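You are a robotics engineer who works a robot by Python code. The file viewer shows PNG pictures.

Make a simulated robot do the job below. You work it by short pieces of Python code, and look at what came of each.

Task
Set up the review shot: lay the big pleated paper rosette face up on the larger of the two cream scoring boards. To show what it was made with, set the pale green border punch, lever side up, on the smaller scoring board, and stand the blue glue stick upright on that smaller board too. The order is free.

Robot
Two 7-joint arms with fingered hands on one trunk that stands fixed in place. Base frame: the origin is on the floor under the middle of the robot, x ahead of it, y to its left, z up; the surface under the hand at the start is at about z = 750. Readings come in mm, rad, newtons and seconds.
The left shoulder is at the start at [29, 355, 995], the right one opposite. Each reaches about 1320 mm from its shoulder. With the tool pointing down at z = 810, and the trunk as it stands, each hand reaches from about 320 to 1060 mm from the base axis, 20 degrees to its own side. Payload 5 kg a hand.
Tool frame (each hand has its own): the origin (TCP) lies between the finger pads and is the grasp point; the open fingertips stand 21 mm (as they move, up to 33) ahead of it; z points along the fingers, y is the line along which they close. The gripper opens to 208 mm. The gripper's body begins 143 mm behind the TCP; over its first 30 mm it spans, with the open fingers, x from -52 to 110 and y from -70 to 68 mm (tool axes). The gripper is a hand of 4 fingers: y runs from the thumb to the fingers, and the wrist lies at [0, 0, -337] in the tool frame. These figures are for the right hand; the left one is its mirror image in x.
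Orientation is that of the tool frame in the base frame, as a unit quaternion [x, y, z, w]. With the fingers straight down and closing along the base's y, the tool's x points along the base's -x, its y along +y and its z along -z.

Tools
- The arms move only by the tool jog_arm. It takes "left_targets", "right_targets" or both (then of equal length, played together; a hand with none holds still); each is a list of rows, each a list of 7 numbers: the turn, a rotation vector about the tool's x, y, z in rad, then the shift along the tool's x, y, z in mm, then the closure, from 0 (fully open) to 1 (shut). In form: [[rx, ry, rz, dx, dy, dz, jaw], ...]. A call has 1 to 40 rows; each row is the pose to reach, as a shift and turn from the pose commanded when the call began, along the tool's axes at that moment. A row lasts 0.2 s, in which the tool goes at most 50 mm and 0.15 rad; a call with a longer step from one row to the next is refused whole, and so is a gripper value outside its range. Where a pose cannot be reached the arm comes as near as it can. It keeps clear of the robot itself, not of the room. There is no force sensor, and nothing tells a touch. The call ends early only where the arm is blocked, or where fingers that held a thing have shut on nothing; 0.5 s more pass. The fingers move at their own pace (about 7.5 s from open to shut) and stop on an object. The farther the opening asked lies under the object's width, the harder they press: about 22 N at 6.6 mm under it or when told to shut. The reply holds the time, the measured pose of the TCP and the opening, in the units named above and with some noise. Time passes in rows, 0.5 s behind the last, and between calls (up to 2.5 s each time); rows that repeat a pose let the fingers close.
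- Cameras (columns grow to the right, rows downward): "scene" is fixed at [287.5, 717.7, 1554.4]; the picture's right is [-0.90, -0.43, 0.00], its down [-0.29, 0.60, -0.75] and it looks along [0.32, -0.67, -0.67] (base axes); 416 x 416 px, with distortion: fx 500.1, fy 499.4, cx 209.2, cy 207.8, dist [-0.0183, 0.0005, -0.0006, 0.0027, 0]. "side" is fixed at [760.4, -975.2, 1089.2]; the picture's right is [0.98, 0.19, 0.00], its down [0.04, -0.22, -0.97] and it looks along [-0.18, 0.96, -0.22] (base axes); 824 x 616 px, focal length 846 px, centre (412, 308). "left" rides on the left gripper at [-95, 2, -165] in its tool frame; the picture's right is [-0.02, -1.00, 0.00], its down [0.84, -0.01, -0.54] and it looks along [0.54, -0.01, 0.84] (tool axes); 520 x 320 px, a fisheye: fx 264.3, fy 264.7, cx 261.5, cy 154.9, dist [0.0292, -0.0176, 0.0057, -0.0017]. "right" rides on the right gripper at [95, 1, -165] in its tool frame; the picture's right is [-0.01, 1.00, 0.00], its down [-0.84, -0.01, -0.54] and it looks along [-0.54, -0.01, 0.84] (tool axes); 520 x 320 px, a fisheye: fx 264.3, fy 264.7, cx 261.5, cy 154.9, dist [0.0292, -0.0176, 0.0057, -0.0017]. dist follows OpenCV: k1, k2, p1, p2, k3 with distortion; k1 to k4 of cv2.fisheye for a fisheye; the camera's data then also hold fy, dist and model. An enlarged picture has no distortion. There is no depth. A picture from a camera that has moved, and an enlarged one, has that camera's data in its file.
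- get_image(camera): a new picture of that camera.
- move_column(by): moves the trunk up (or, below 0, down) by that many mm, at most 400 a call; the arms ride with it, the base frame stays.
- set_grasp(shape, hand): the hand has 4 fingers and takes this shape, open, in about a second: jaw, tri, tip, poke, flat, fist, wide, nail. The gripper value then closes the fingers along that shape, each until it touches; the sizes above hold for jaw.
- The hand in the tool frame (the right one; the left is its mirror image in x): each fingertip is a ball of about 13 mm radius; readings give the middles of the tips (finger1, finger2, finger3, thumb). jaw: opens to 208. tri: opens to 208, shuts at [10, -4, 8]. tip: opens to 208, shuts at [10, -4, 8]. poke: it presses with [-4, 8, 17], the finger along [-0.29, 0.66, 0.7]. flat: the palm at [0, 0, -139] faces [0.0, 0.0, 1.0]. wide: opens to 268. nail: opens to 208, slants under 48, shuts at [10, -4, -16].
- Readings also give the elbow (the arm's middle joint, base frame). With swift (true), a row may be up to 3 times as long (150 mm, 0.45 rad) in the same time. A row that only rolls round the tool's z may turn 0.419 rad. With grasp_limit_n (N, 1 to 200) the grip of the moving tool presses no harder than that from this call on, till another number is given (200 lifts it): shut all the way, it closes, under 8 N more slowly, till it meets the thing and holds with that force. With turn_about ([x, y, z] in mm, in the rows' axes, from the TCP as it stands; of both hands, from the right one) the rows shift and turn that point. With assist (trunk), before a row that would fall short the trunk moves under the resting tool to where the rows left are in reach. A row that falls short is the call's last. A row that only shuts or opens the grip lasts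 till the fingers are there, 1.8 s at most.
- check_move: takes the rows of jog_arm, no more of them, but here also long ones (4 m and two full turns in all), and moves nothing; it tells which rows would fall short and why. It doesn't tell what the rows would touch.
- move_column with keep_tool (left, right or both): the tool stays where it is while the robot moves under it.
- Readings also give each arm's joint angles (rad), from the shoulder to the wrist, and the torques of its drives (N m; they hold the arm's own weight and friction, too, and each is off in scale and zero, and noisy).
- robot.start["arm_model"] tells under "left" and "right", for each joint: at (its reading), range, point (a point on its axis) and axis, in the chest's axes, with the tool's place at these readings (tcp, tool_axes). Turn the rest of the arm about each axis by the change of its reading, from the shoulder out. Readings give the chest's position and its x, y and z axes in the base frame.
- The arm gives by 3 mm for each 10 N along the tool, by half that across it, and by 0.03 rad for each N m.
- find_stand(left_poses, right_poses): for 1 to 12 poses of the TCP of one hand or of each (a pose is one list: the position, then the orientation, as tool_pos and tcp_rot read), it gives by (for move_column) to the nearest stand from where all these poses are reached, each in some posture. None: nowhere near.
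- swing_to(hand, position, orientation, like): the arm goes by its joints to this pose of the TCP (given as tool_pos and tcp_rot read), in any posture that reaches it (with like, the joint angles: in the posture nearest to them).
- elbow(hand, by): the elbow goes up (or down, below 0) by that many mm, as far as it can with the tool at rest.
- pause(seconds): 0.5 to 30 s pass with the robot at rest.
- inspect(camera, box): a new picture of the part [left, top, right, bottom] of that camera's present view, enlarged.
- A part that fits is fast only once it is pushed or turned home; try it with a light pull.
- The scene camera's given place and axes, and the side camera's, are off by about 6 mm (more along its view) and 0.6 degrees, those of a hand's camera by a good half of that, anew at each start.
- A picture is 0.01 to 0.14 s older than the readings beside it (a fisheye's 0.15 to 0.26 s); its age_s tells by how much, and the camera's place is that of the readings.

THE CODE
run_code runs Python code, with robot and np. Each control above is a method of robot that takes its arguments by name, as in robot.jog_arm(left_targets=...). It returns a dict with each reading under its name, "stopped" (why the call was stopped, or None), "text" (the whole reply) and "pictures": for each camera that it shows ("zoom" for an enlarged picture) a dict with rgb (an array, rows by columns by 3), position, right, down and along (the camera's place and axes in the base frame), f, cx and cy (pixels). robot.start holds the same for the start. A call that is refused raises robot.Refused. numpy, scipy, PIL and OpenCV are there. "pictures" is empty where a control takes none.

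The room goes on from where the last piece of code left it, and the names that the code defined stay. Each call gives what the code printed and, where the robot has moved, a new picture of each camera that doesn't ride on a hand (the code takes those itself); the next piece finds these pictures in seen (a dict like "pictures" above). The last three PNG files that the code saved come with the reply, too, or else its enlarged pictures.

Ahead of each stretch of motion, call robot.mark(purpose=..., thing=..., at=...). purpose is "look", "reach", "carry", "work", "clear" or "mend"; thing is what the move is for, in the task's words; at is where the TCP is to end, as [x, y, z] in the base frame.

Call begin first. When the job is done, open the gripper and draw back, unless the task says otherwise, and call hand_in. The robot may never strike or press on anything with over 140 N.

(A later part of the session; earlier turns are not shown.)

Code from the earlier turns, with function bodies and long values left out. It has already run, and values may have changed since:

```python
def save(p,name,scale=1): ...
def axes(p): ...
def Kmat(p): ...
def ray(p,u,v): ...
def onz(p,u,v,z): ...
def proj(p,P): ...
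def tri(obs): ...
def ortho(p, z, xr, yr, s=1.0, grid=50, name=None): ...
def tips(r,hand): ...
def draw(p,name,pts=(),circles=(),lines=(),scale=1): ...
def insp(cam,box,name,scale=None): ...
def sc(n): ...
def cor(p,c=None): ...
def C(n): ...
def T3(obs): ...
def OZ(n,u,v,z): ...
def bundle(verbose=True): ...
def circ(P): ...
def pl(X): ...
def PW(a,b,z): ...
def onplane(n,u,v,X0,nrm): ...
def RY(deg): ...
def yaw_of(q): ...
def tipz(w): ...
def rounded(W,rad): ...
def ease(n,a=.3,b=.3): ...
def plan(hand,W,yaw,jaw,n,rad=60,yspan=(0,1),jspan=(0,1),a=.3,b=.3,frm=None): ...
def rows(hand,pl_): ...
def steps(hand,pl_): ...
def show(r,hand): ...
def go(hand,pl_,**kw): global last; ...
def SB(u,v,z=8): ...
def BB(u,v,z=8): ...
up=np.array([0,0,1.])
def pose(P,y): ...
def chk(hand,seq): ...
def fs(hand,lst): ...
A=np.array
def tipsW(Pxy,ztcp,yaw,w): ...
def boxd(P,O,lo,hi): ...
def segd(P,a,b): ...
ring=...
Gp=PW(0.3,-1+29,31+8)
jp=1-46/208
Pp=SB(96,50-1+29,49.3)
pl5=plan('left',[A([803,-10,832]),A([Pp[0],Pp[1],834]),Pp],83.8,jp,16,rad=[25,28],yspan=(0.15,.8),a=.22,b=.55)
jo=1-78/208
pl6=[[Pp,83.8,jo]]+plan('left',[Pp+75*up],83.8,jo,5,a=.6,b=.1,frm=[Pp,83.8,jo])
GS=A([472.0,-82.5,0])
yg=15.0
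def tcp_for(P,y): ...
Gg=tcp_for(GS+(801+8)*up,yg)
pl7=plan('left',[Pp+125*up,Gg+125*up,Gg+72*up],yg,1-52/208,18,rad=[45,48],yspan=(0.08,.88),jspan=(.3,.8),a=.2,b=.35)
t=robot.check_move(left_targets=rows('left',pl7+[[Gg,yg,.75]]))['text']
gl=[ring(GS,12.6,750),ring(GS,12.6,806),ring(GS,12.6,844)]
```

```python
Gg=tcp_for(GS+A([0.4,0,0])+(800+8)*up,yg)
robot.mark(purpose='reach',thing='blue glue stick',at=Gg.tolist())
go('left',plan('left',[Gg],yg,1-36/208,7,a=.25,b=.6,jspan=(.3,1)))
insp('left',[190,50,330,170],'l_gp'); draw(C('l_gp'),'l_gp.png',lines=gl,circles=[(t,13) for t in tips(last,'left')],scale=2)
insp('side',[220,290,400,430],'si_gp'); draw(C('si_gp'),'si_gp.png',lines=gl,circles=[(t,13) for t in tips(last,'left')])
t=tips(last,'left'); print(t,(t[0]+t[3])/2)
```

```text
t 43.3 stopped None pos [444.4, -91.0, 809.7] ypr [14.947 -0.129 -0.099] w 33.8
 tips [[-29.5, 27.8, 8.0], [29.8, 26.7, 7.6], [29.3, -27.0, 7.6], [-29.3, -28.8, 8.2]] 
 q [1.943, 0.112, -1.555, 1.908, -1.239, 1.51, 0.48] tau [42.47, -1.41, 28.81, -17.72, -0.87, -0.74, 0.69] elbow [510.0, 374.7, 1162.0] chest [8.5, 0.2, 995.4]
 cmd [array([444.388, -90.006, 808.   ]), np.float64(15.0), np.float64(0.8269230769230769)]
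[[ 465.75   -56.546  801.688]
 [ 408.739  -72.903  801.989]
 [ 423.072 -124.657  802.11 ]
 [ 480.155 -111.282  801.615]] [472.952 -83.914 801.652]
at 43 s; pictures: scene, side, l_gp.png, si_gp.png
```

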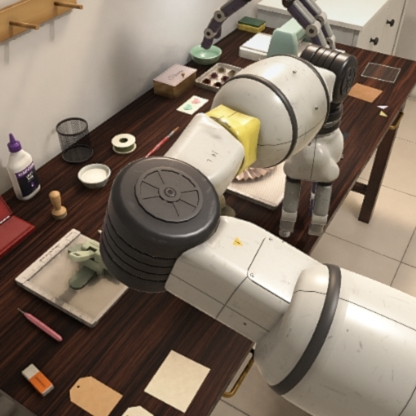

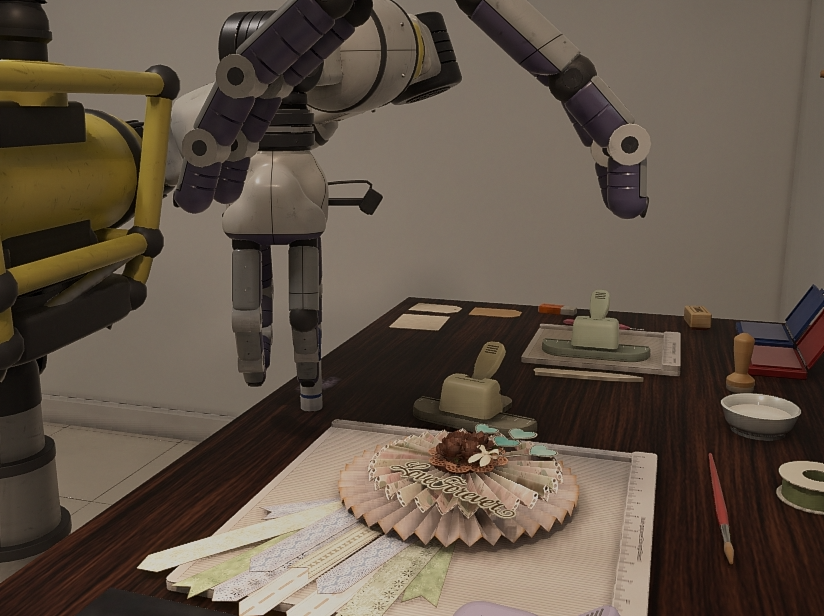

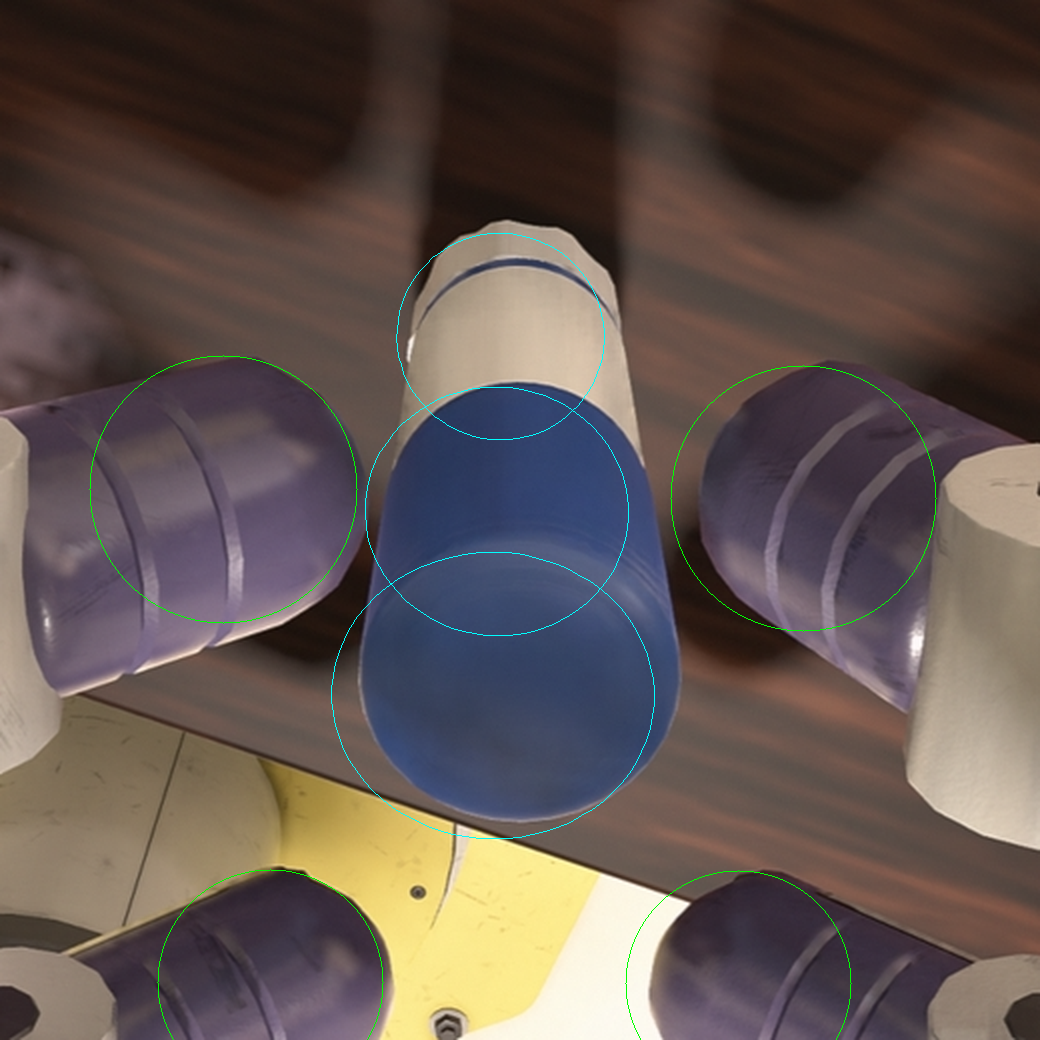

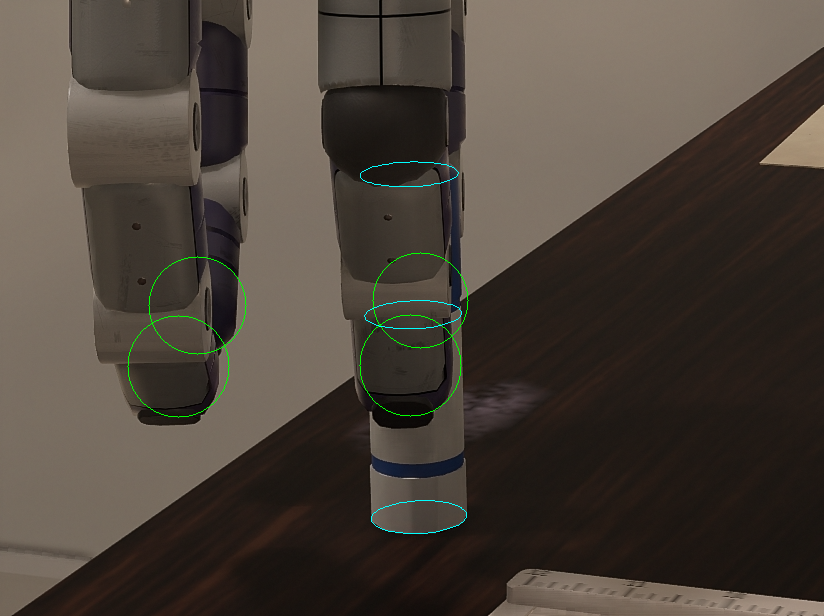

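```python
jg=1-19/208
go('left',[[Gg,yg,jg]]); zg=last['left_tool_pos'][2]
insp('left',[190,50,330,170],'l_gg')
Pg=tcp_for(SB(39,119,8+58),-6.2)
if last['left_grip_width']>18 and last['stopped'] is None:
    robot.mark(purpose='carry',thing='blue glue stick',at=Pg.tolist())
    go('left',plan('left',[Gg+30*up],yg,jg,4,a=.6,b=.3))
insp('left',[190,50,330,170],'l_gl')
insp('side',[220,290,400,430],'si_gl')
```

```text
t 44.6 stopped None pos [444.6, -91.0, 809.8] ypr [14.947 -0.03  -0.227] w 20.9
 tips [[-29.2, 21.9, 8.3], [28.5, 10.9, 3.8], [28.7, -10.2, 3.9], [-28.4, -22.5, 7.0]] 
 q [1.943, 0.113, -1.555, 1.908, -1.239, 1.51, 0.478] tau [42.2, 0.15, 27.55, -17.56, -0.69, -0.75, 0.89] elbow [510.6, 375.3, 1164.0] chest [8.5, 0.2, 995.4]
 cmd [array([444.388, -90.006, 808.   ]), 15.0, 0.9086538461538461]
t 45.9 stopped None pos [445.1, -90.7, 838.0] ypr [14.947 -0.03  -0.227] w 20.2
 tips [[-29.1, 22.8, 8.6], [28.8, 16.8, 5.8], [28.7, -17.5, 5.9], [-29.3, -22.9, 7.8]] 
 q [1.967, 0.117, -1.524, 1.888, -1.203, 1.541, 0.466] tau [43.51, -0.15, 29.16, -17.78, -1.0, -0.7, 1.02] elbow [507.8, 378.2, 1175.5] chest [8.5, 0.2, 995.4]
 cmd [array([444.388, -90.006, 838.   ]), np.float64(15.0), np.float64(0.9086538461538461)]
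at 46 s; pictures: scene, side, l_gg.png, l_gl.png, si_gl.png
```

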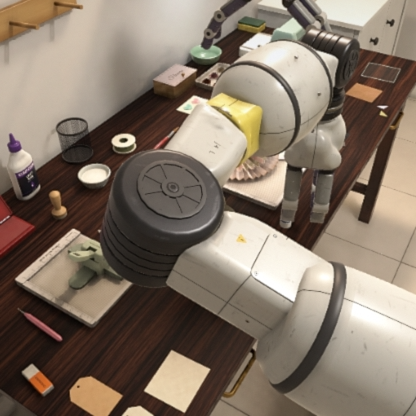

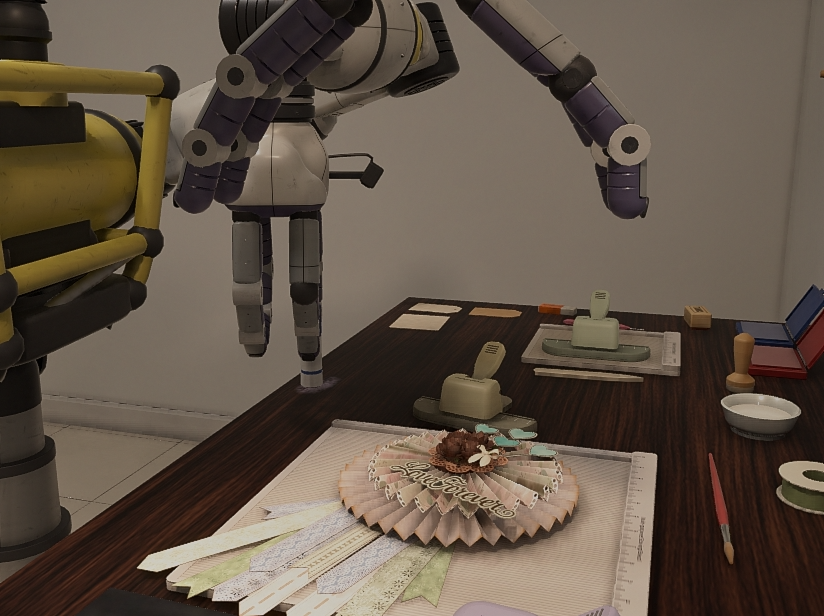

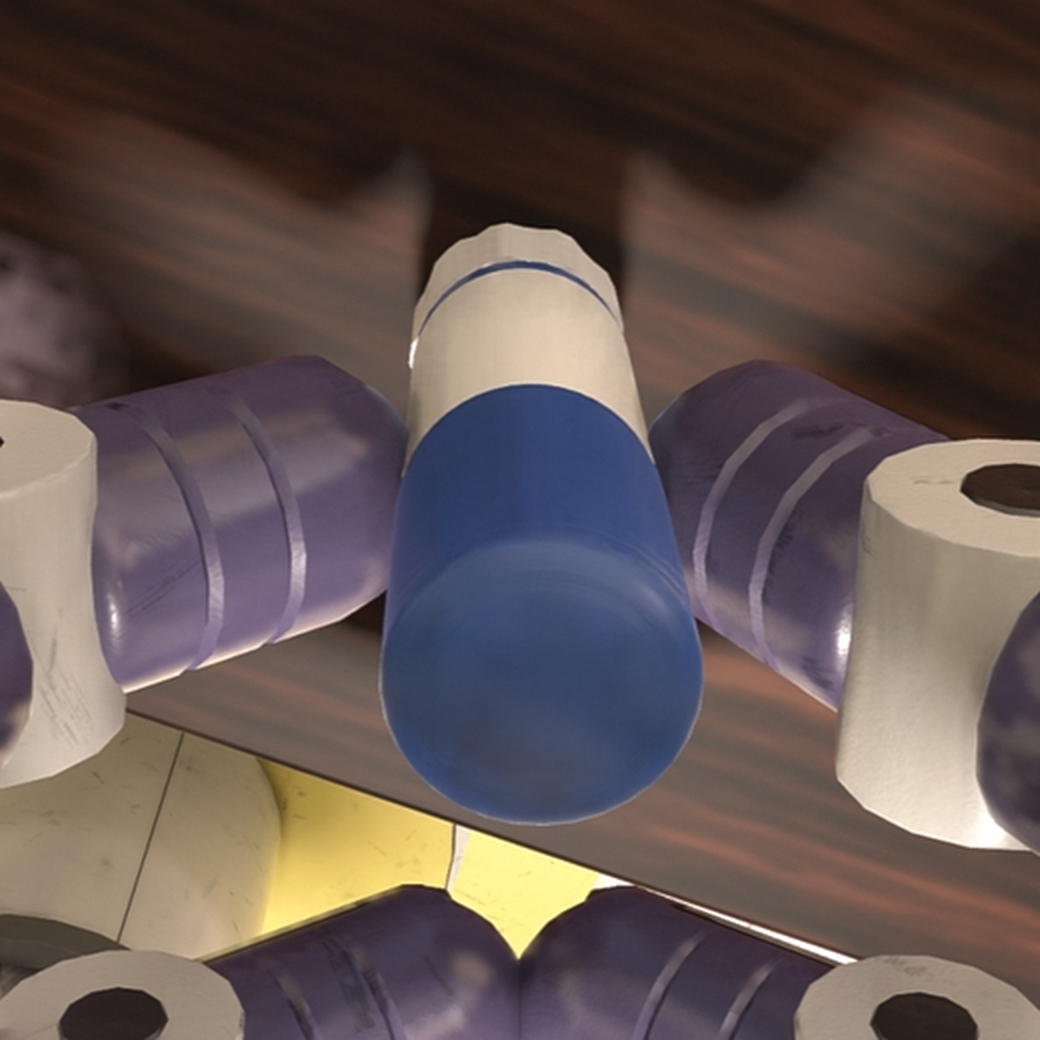

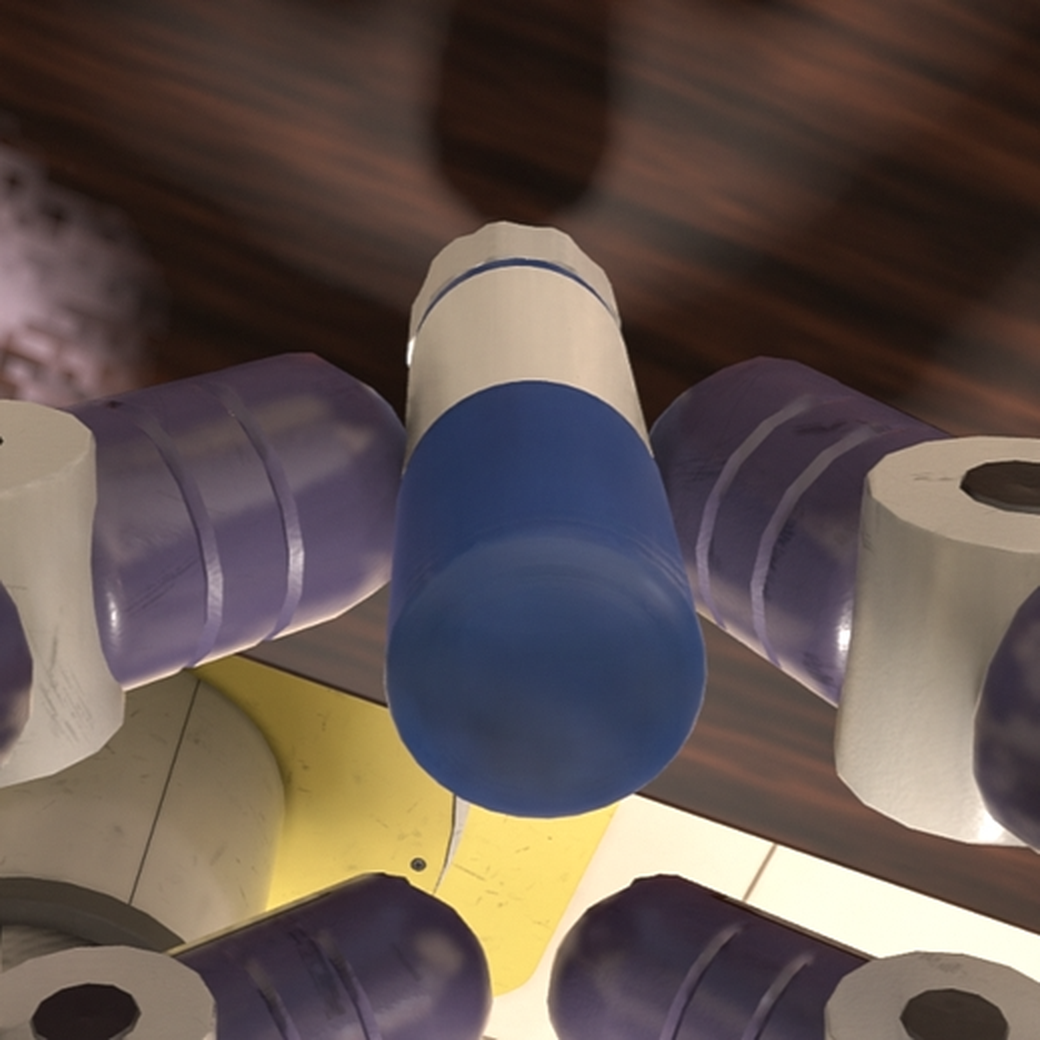

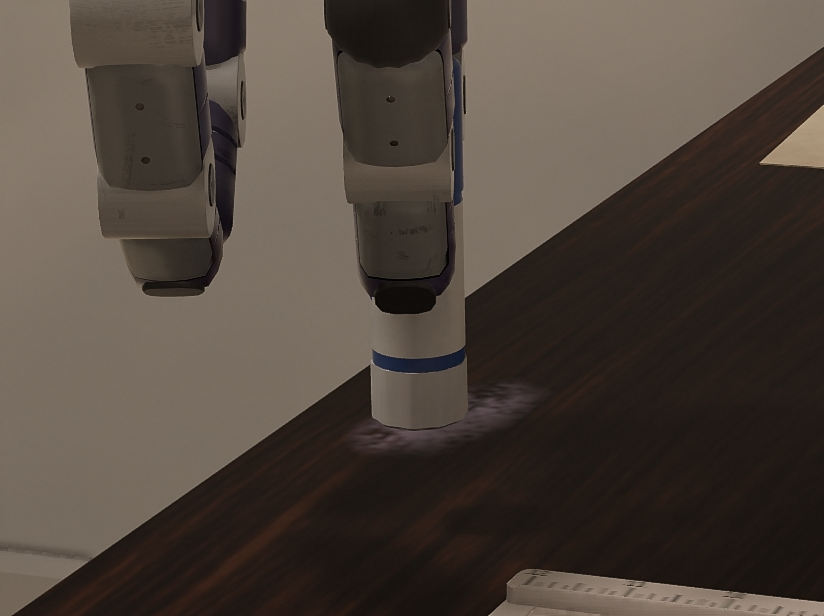

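```python
Pg=tcp_for(SB(39,119,66.0),-6.2)
robot.mark(purpose='carry',thing='blue glue stick',at=Pg.tolist())
d=Pg-Gg
pl8=plan('left',[A([Gg[0]+.12*d[0],Gg[1]+.12*d[1],853]),A([Pg[0],Pg[1],856]),Pg],-6.2,jg,19,rad=[30,30],yspan=(0.05,.75),a=.22,b=.58)
t=robot.check_move(left_targets=rows('left',pl8))['text']; print(steps('left',pl8),t)
for q in pl8[-6:]: print(q)
assert t.startswith('every')
go('left',pl8)
insp('left',[150,0,370,200],'l_gs')
insp('side',[490,260,690,390],'si_gs')
print(tips(last,'left'))
```

```text
(np.float64(41.8), np.float64(0.035)) every row is in reach
left fingertips at the last pose, as now bent (base frame): [[755.0, 278.0, 807.0], [696.0, 278.0, 810.0], [693.0, 244.0, 810.0], [750.0, 232.0, 808.0]]
[array([711.387, 243.478, 854.574]), np.float64(-6.175093984962409), np.float64(0.9086538461538461)]
[array([720.086, 254.343, 845.393]), np.float64(-6.200000000000003), np.float64(0.9086538461538461)]
[array([722.899, 257.857, 833.038]), np.float64(-6.200000000000003), np.float64(0.9086538461538461)]
[array([723.193, 258.224, 823.582]), np.float64(-6.200000000000003), np.float64(0.9086538461538461)]
[array([723.193, 258.224, 817.895]), np.float64(-6.200000000000003), np.float64(0.9086538461538461)]
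[array([723.193, 258.224, 816.   ]), np.float64(-6.200000000000003), np.float64(0.9086538461538461)]
t 50.2 stopped None pos [723.1, 256.9, 818.0] ypr [-6.188 -0.223 -0.127] w 19.4
 tips [[-29.3, 24.4, 9.3], [29.5, 18.3, 6.9], [28.7, -19.0, 7.6], [-29.3, -22.9, 7.8]] 
 q [1.826, 0.651, -1.559, 1.655, -1.384, 1.696, -0.661] tau [49.61, -9.32, 29.6, -14.52, -0.47, -0.86, 0.96] elbow [447.0, 636.7, 1089.8] chest [9.2, -0.6, 995.1]
 cmd [array([723.193, 258.224, 816.   ]), np.float64(-6.200000000000003), np.float64(0.9086538461538461)]
[[754.895 277.979 808.777]
 [695.772 278.258 810.947]
 [692.549 241.087 810.316]
 [749.791 230.958 810.361]]
at 50 s; pictures: scene, side, l_gs.png, si_gs.png
```

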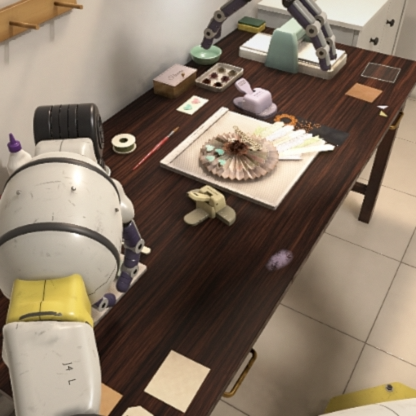

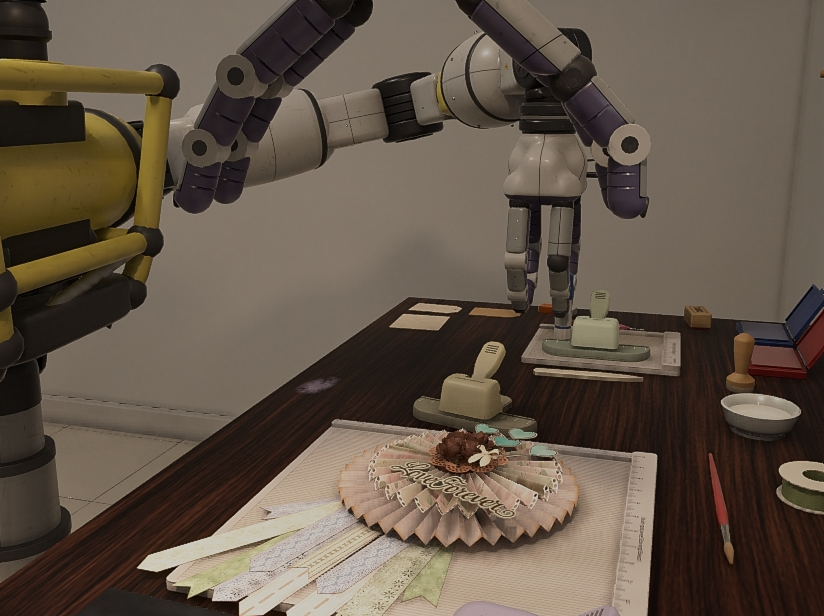

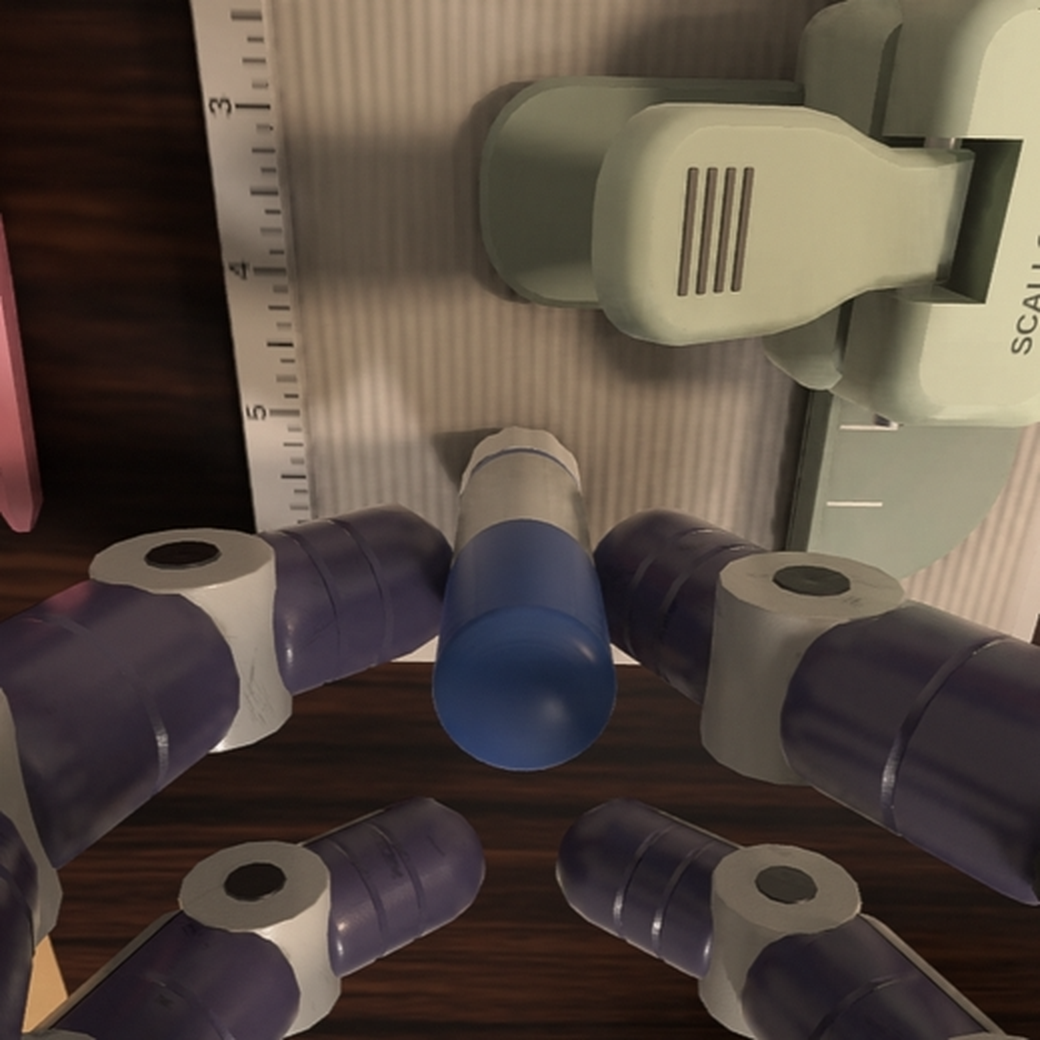

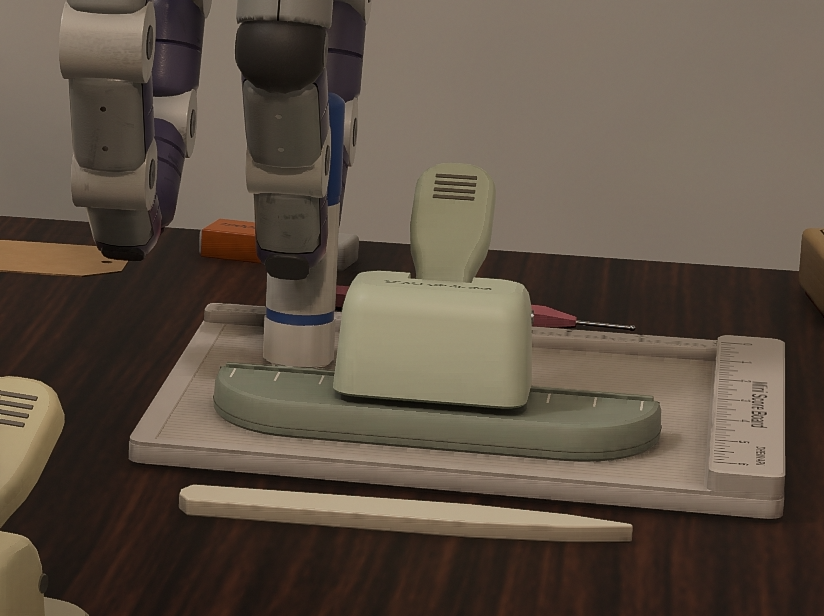

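```python
Lp=A([790.,450,975]); j1=1-52/208
pl9=[[Pg,-6.2,j1]]+plan('left',[Pg+150*up,Lp],-6.2,0.35,15,rad=70,jspan=(.25,1),a=.35,b=.4,frm=[Pg,-6.2,j1])
pl9[-1][2]=0.0
t=robot.check_move(left_targets=rows('left',pl9))['text']; print(steps('left',pl9),t)
assert t.startswith('every')
robot.mark(purpose='clear',thing='blue glue stick',at=Lp.tolist())
go('left',pl9)
insp('side',[490,250,700,395],'si_end')
insp('scene',[5,195,165,345],'sc_end')
insp('scene',[150,70,355,245],'sc_end2')
```

```text
(np.float64(35.0), np.float64(0.0)) every row is in reach
left fingertips at the last pose, as now bent (base frame): [[822.0, 470.0, 966.0], [763.0, 472.0, 968.0], [759.0, 434.0, 968.0], [816.0, 424.0, 967.0]]
t 54.7 stopped None pos [791.2, 449.6, 976.2] ypr [-6.188 -0.102 -0.235] w 181.7
 tips [[-29.2, 114.2, 8.3], [28.5, 108.0, 8.8], [28.6, -108.7, 8.7], [-29.8, -111.1, 9.4]] 
 q [2.077, 0.723, -1.702, 1.278, -1.279, 1.845, -1.105] tau [53.38, -18.86, 27.66, -16.62, -0.59, -0.78, 0.91] elbow [393.2, 662.0, 1176.2] chest [9.3, -0.6, 994.7]
 cmd [array([790., 450., 975.]), np.float64(-6.2), 0.0]
at 55 s; pictures: scene, side, si_end.png, sc_end.png, sc_end2.png
```

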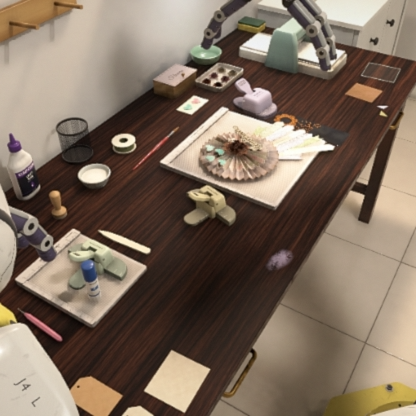

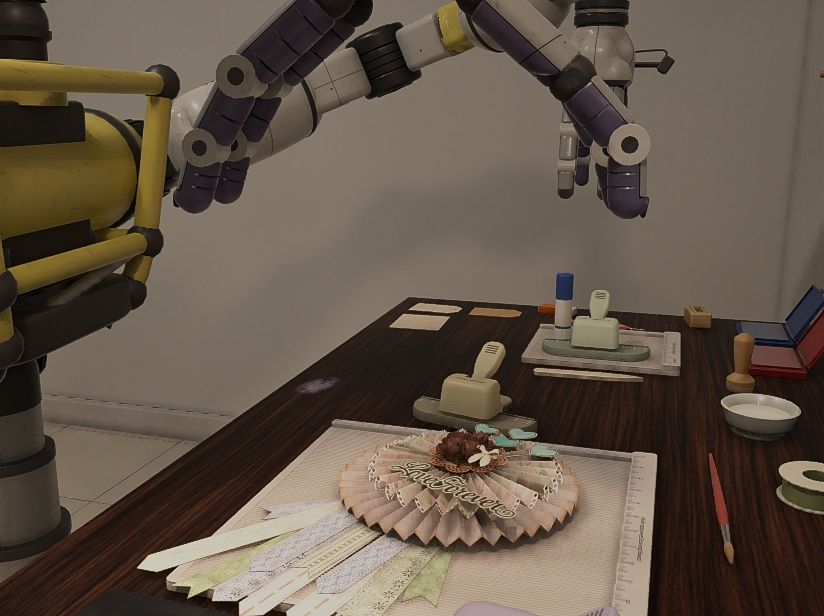

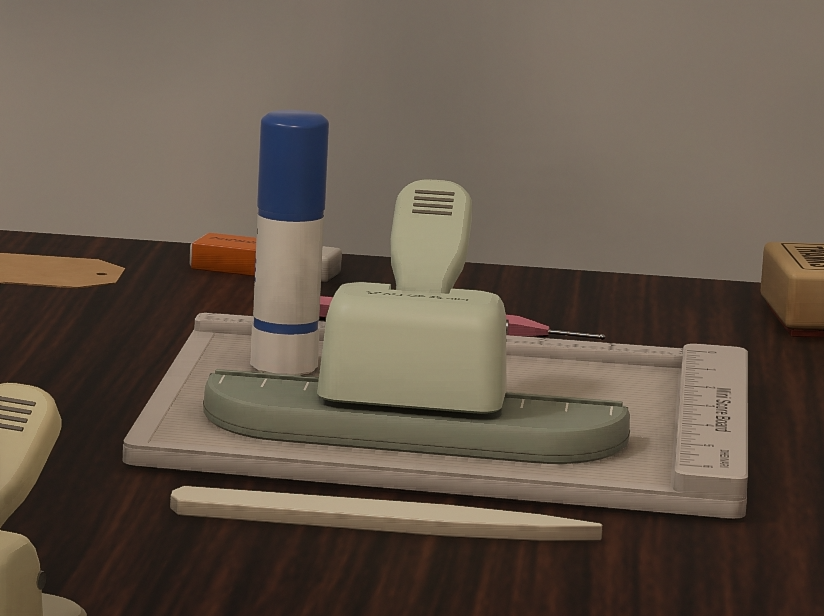

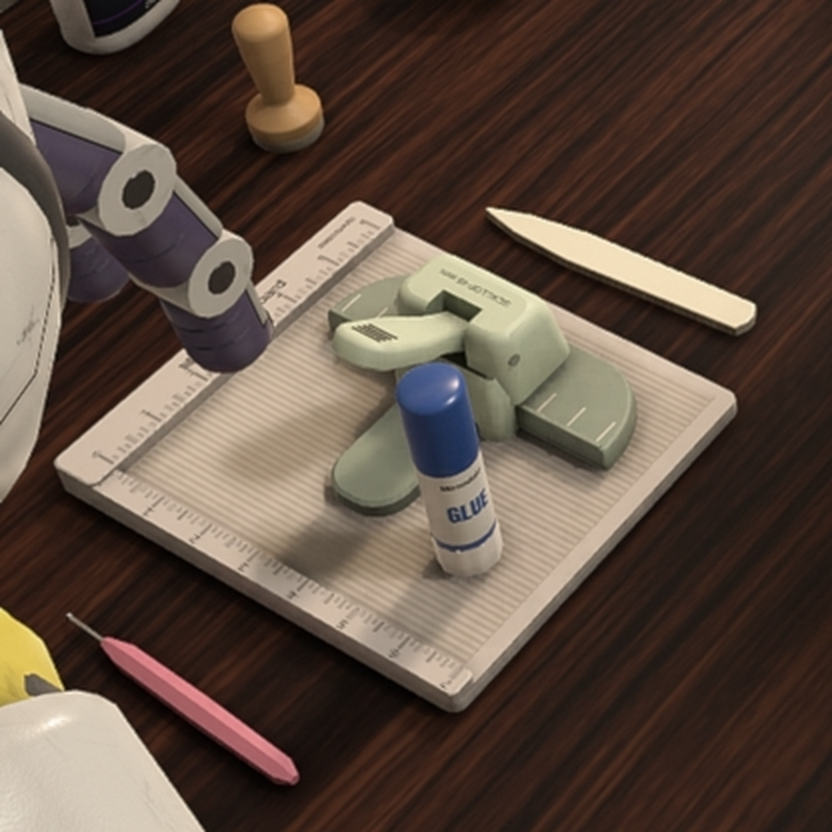

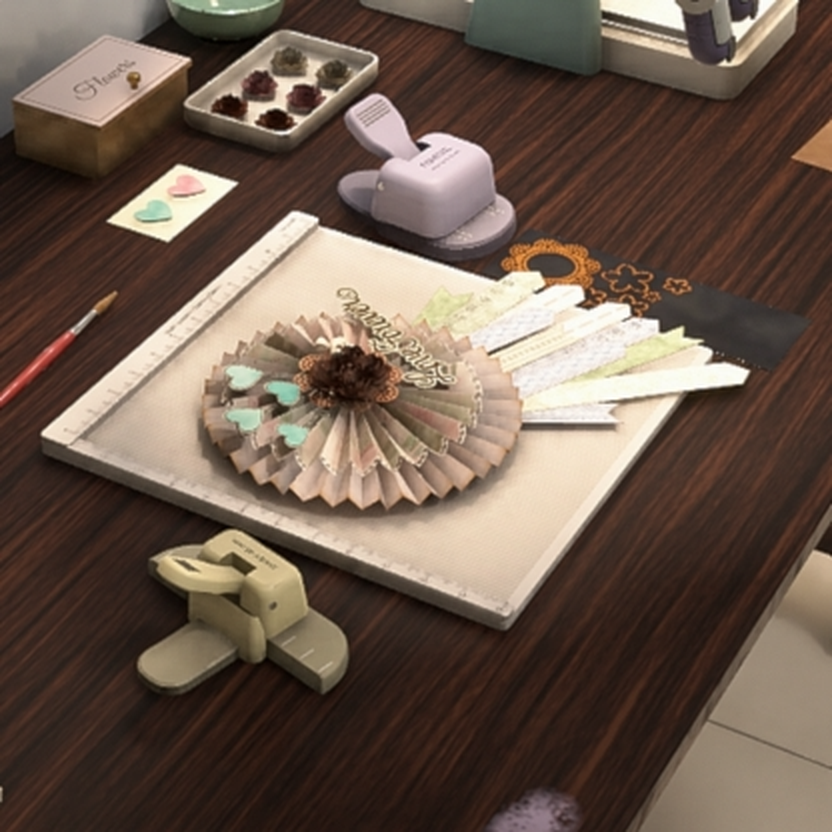

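Request:
hand_in()

```text
Handed in.
```

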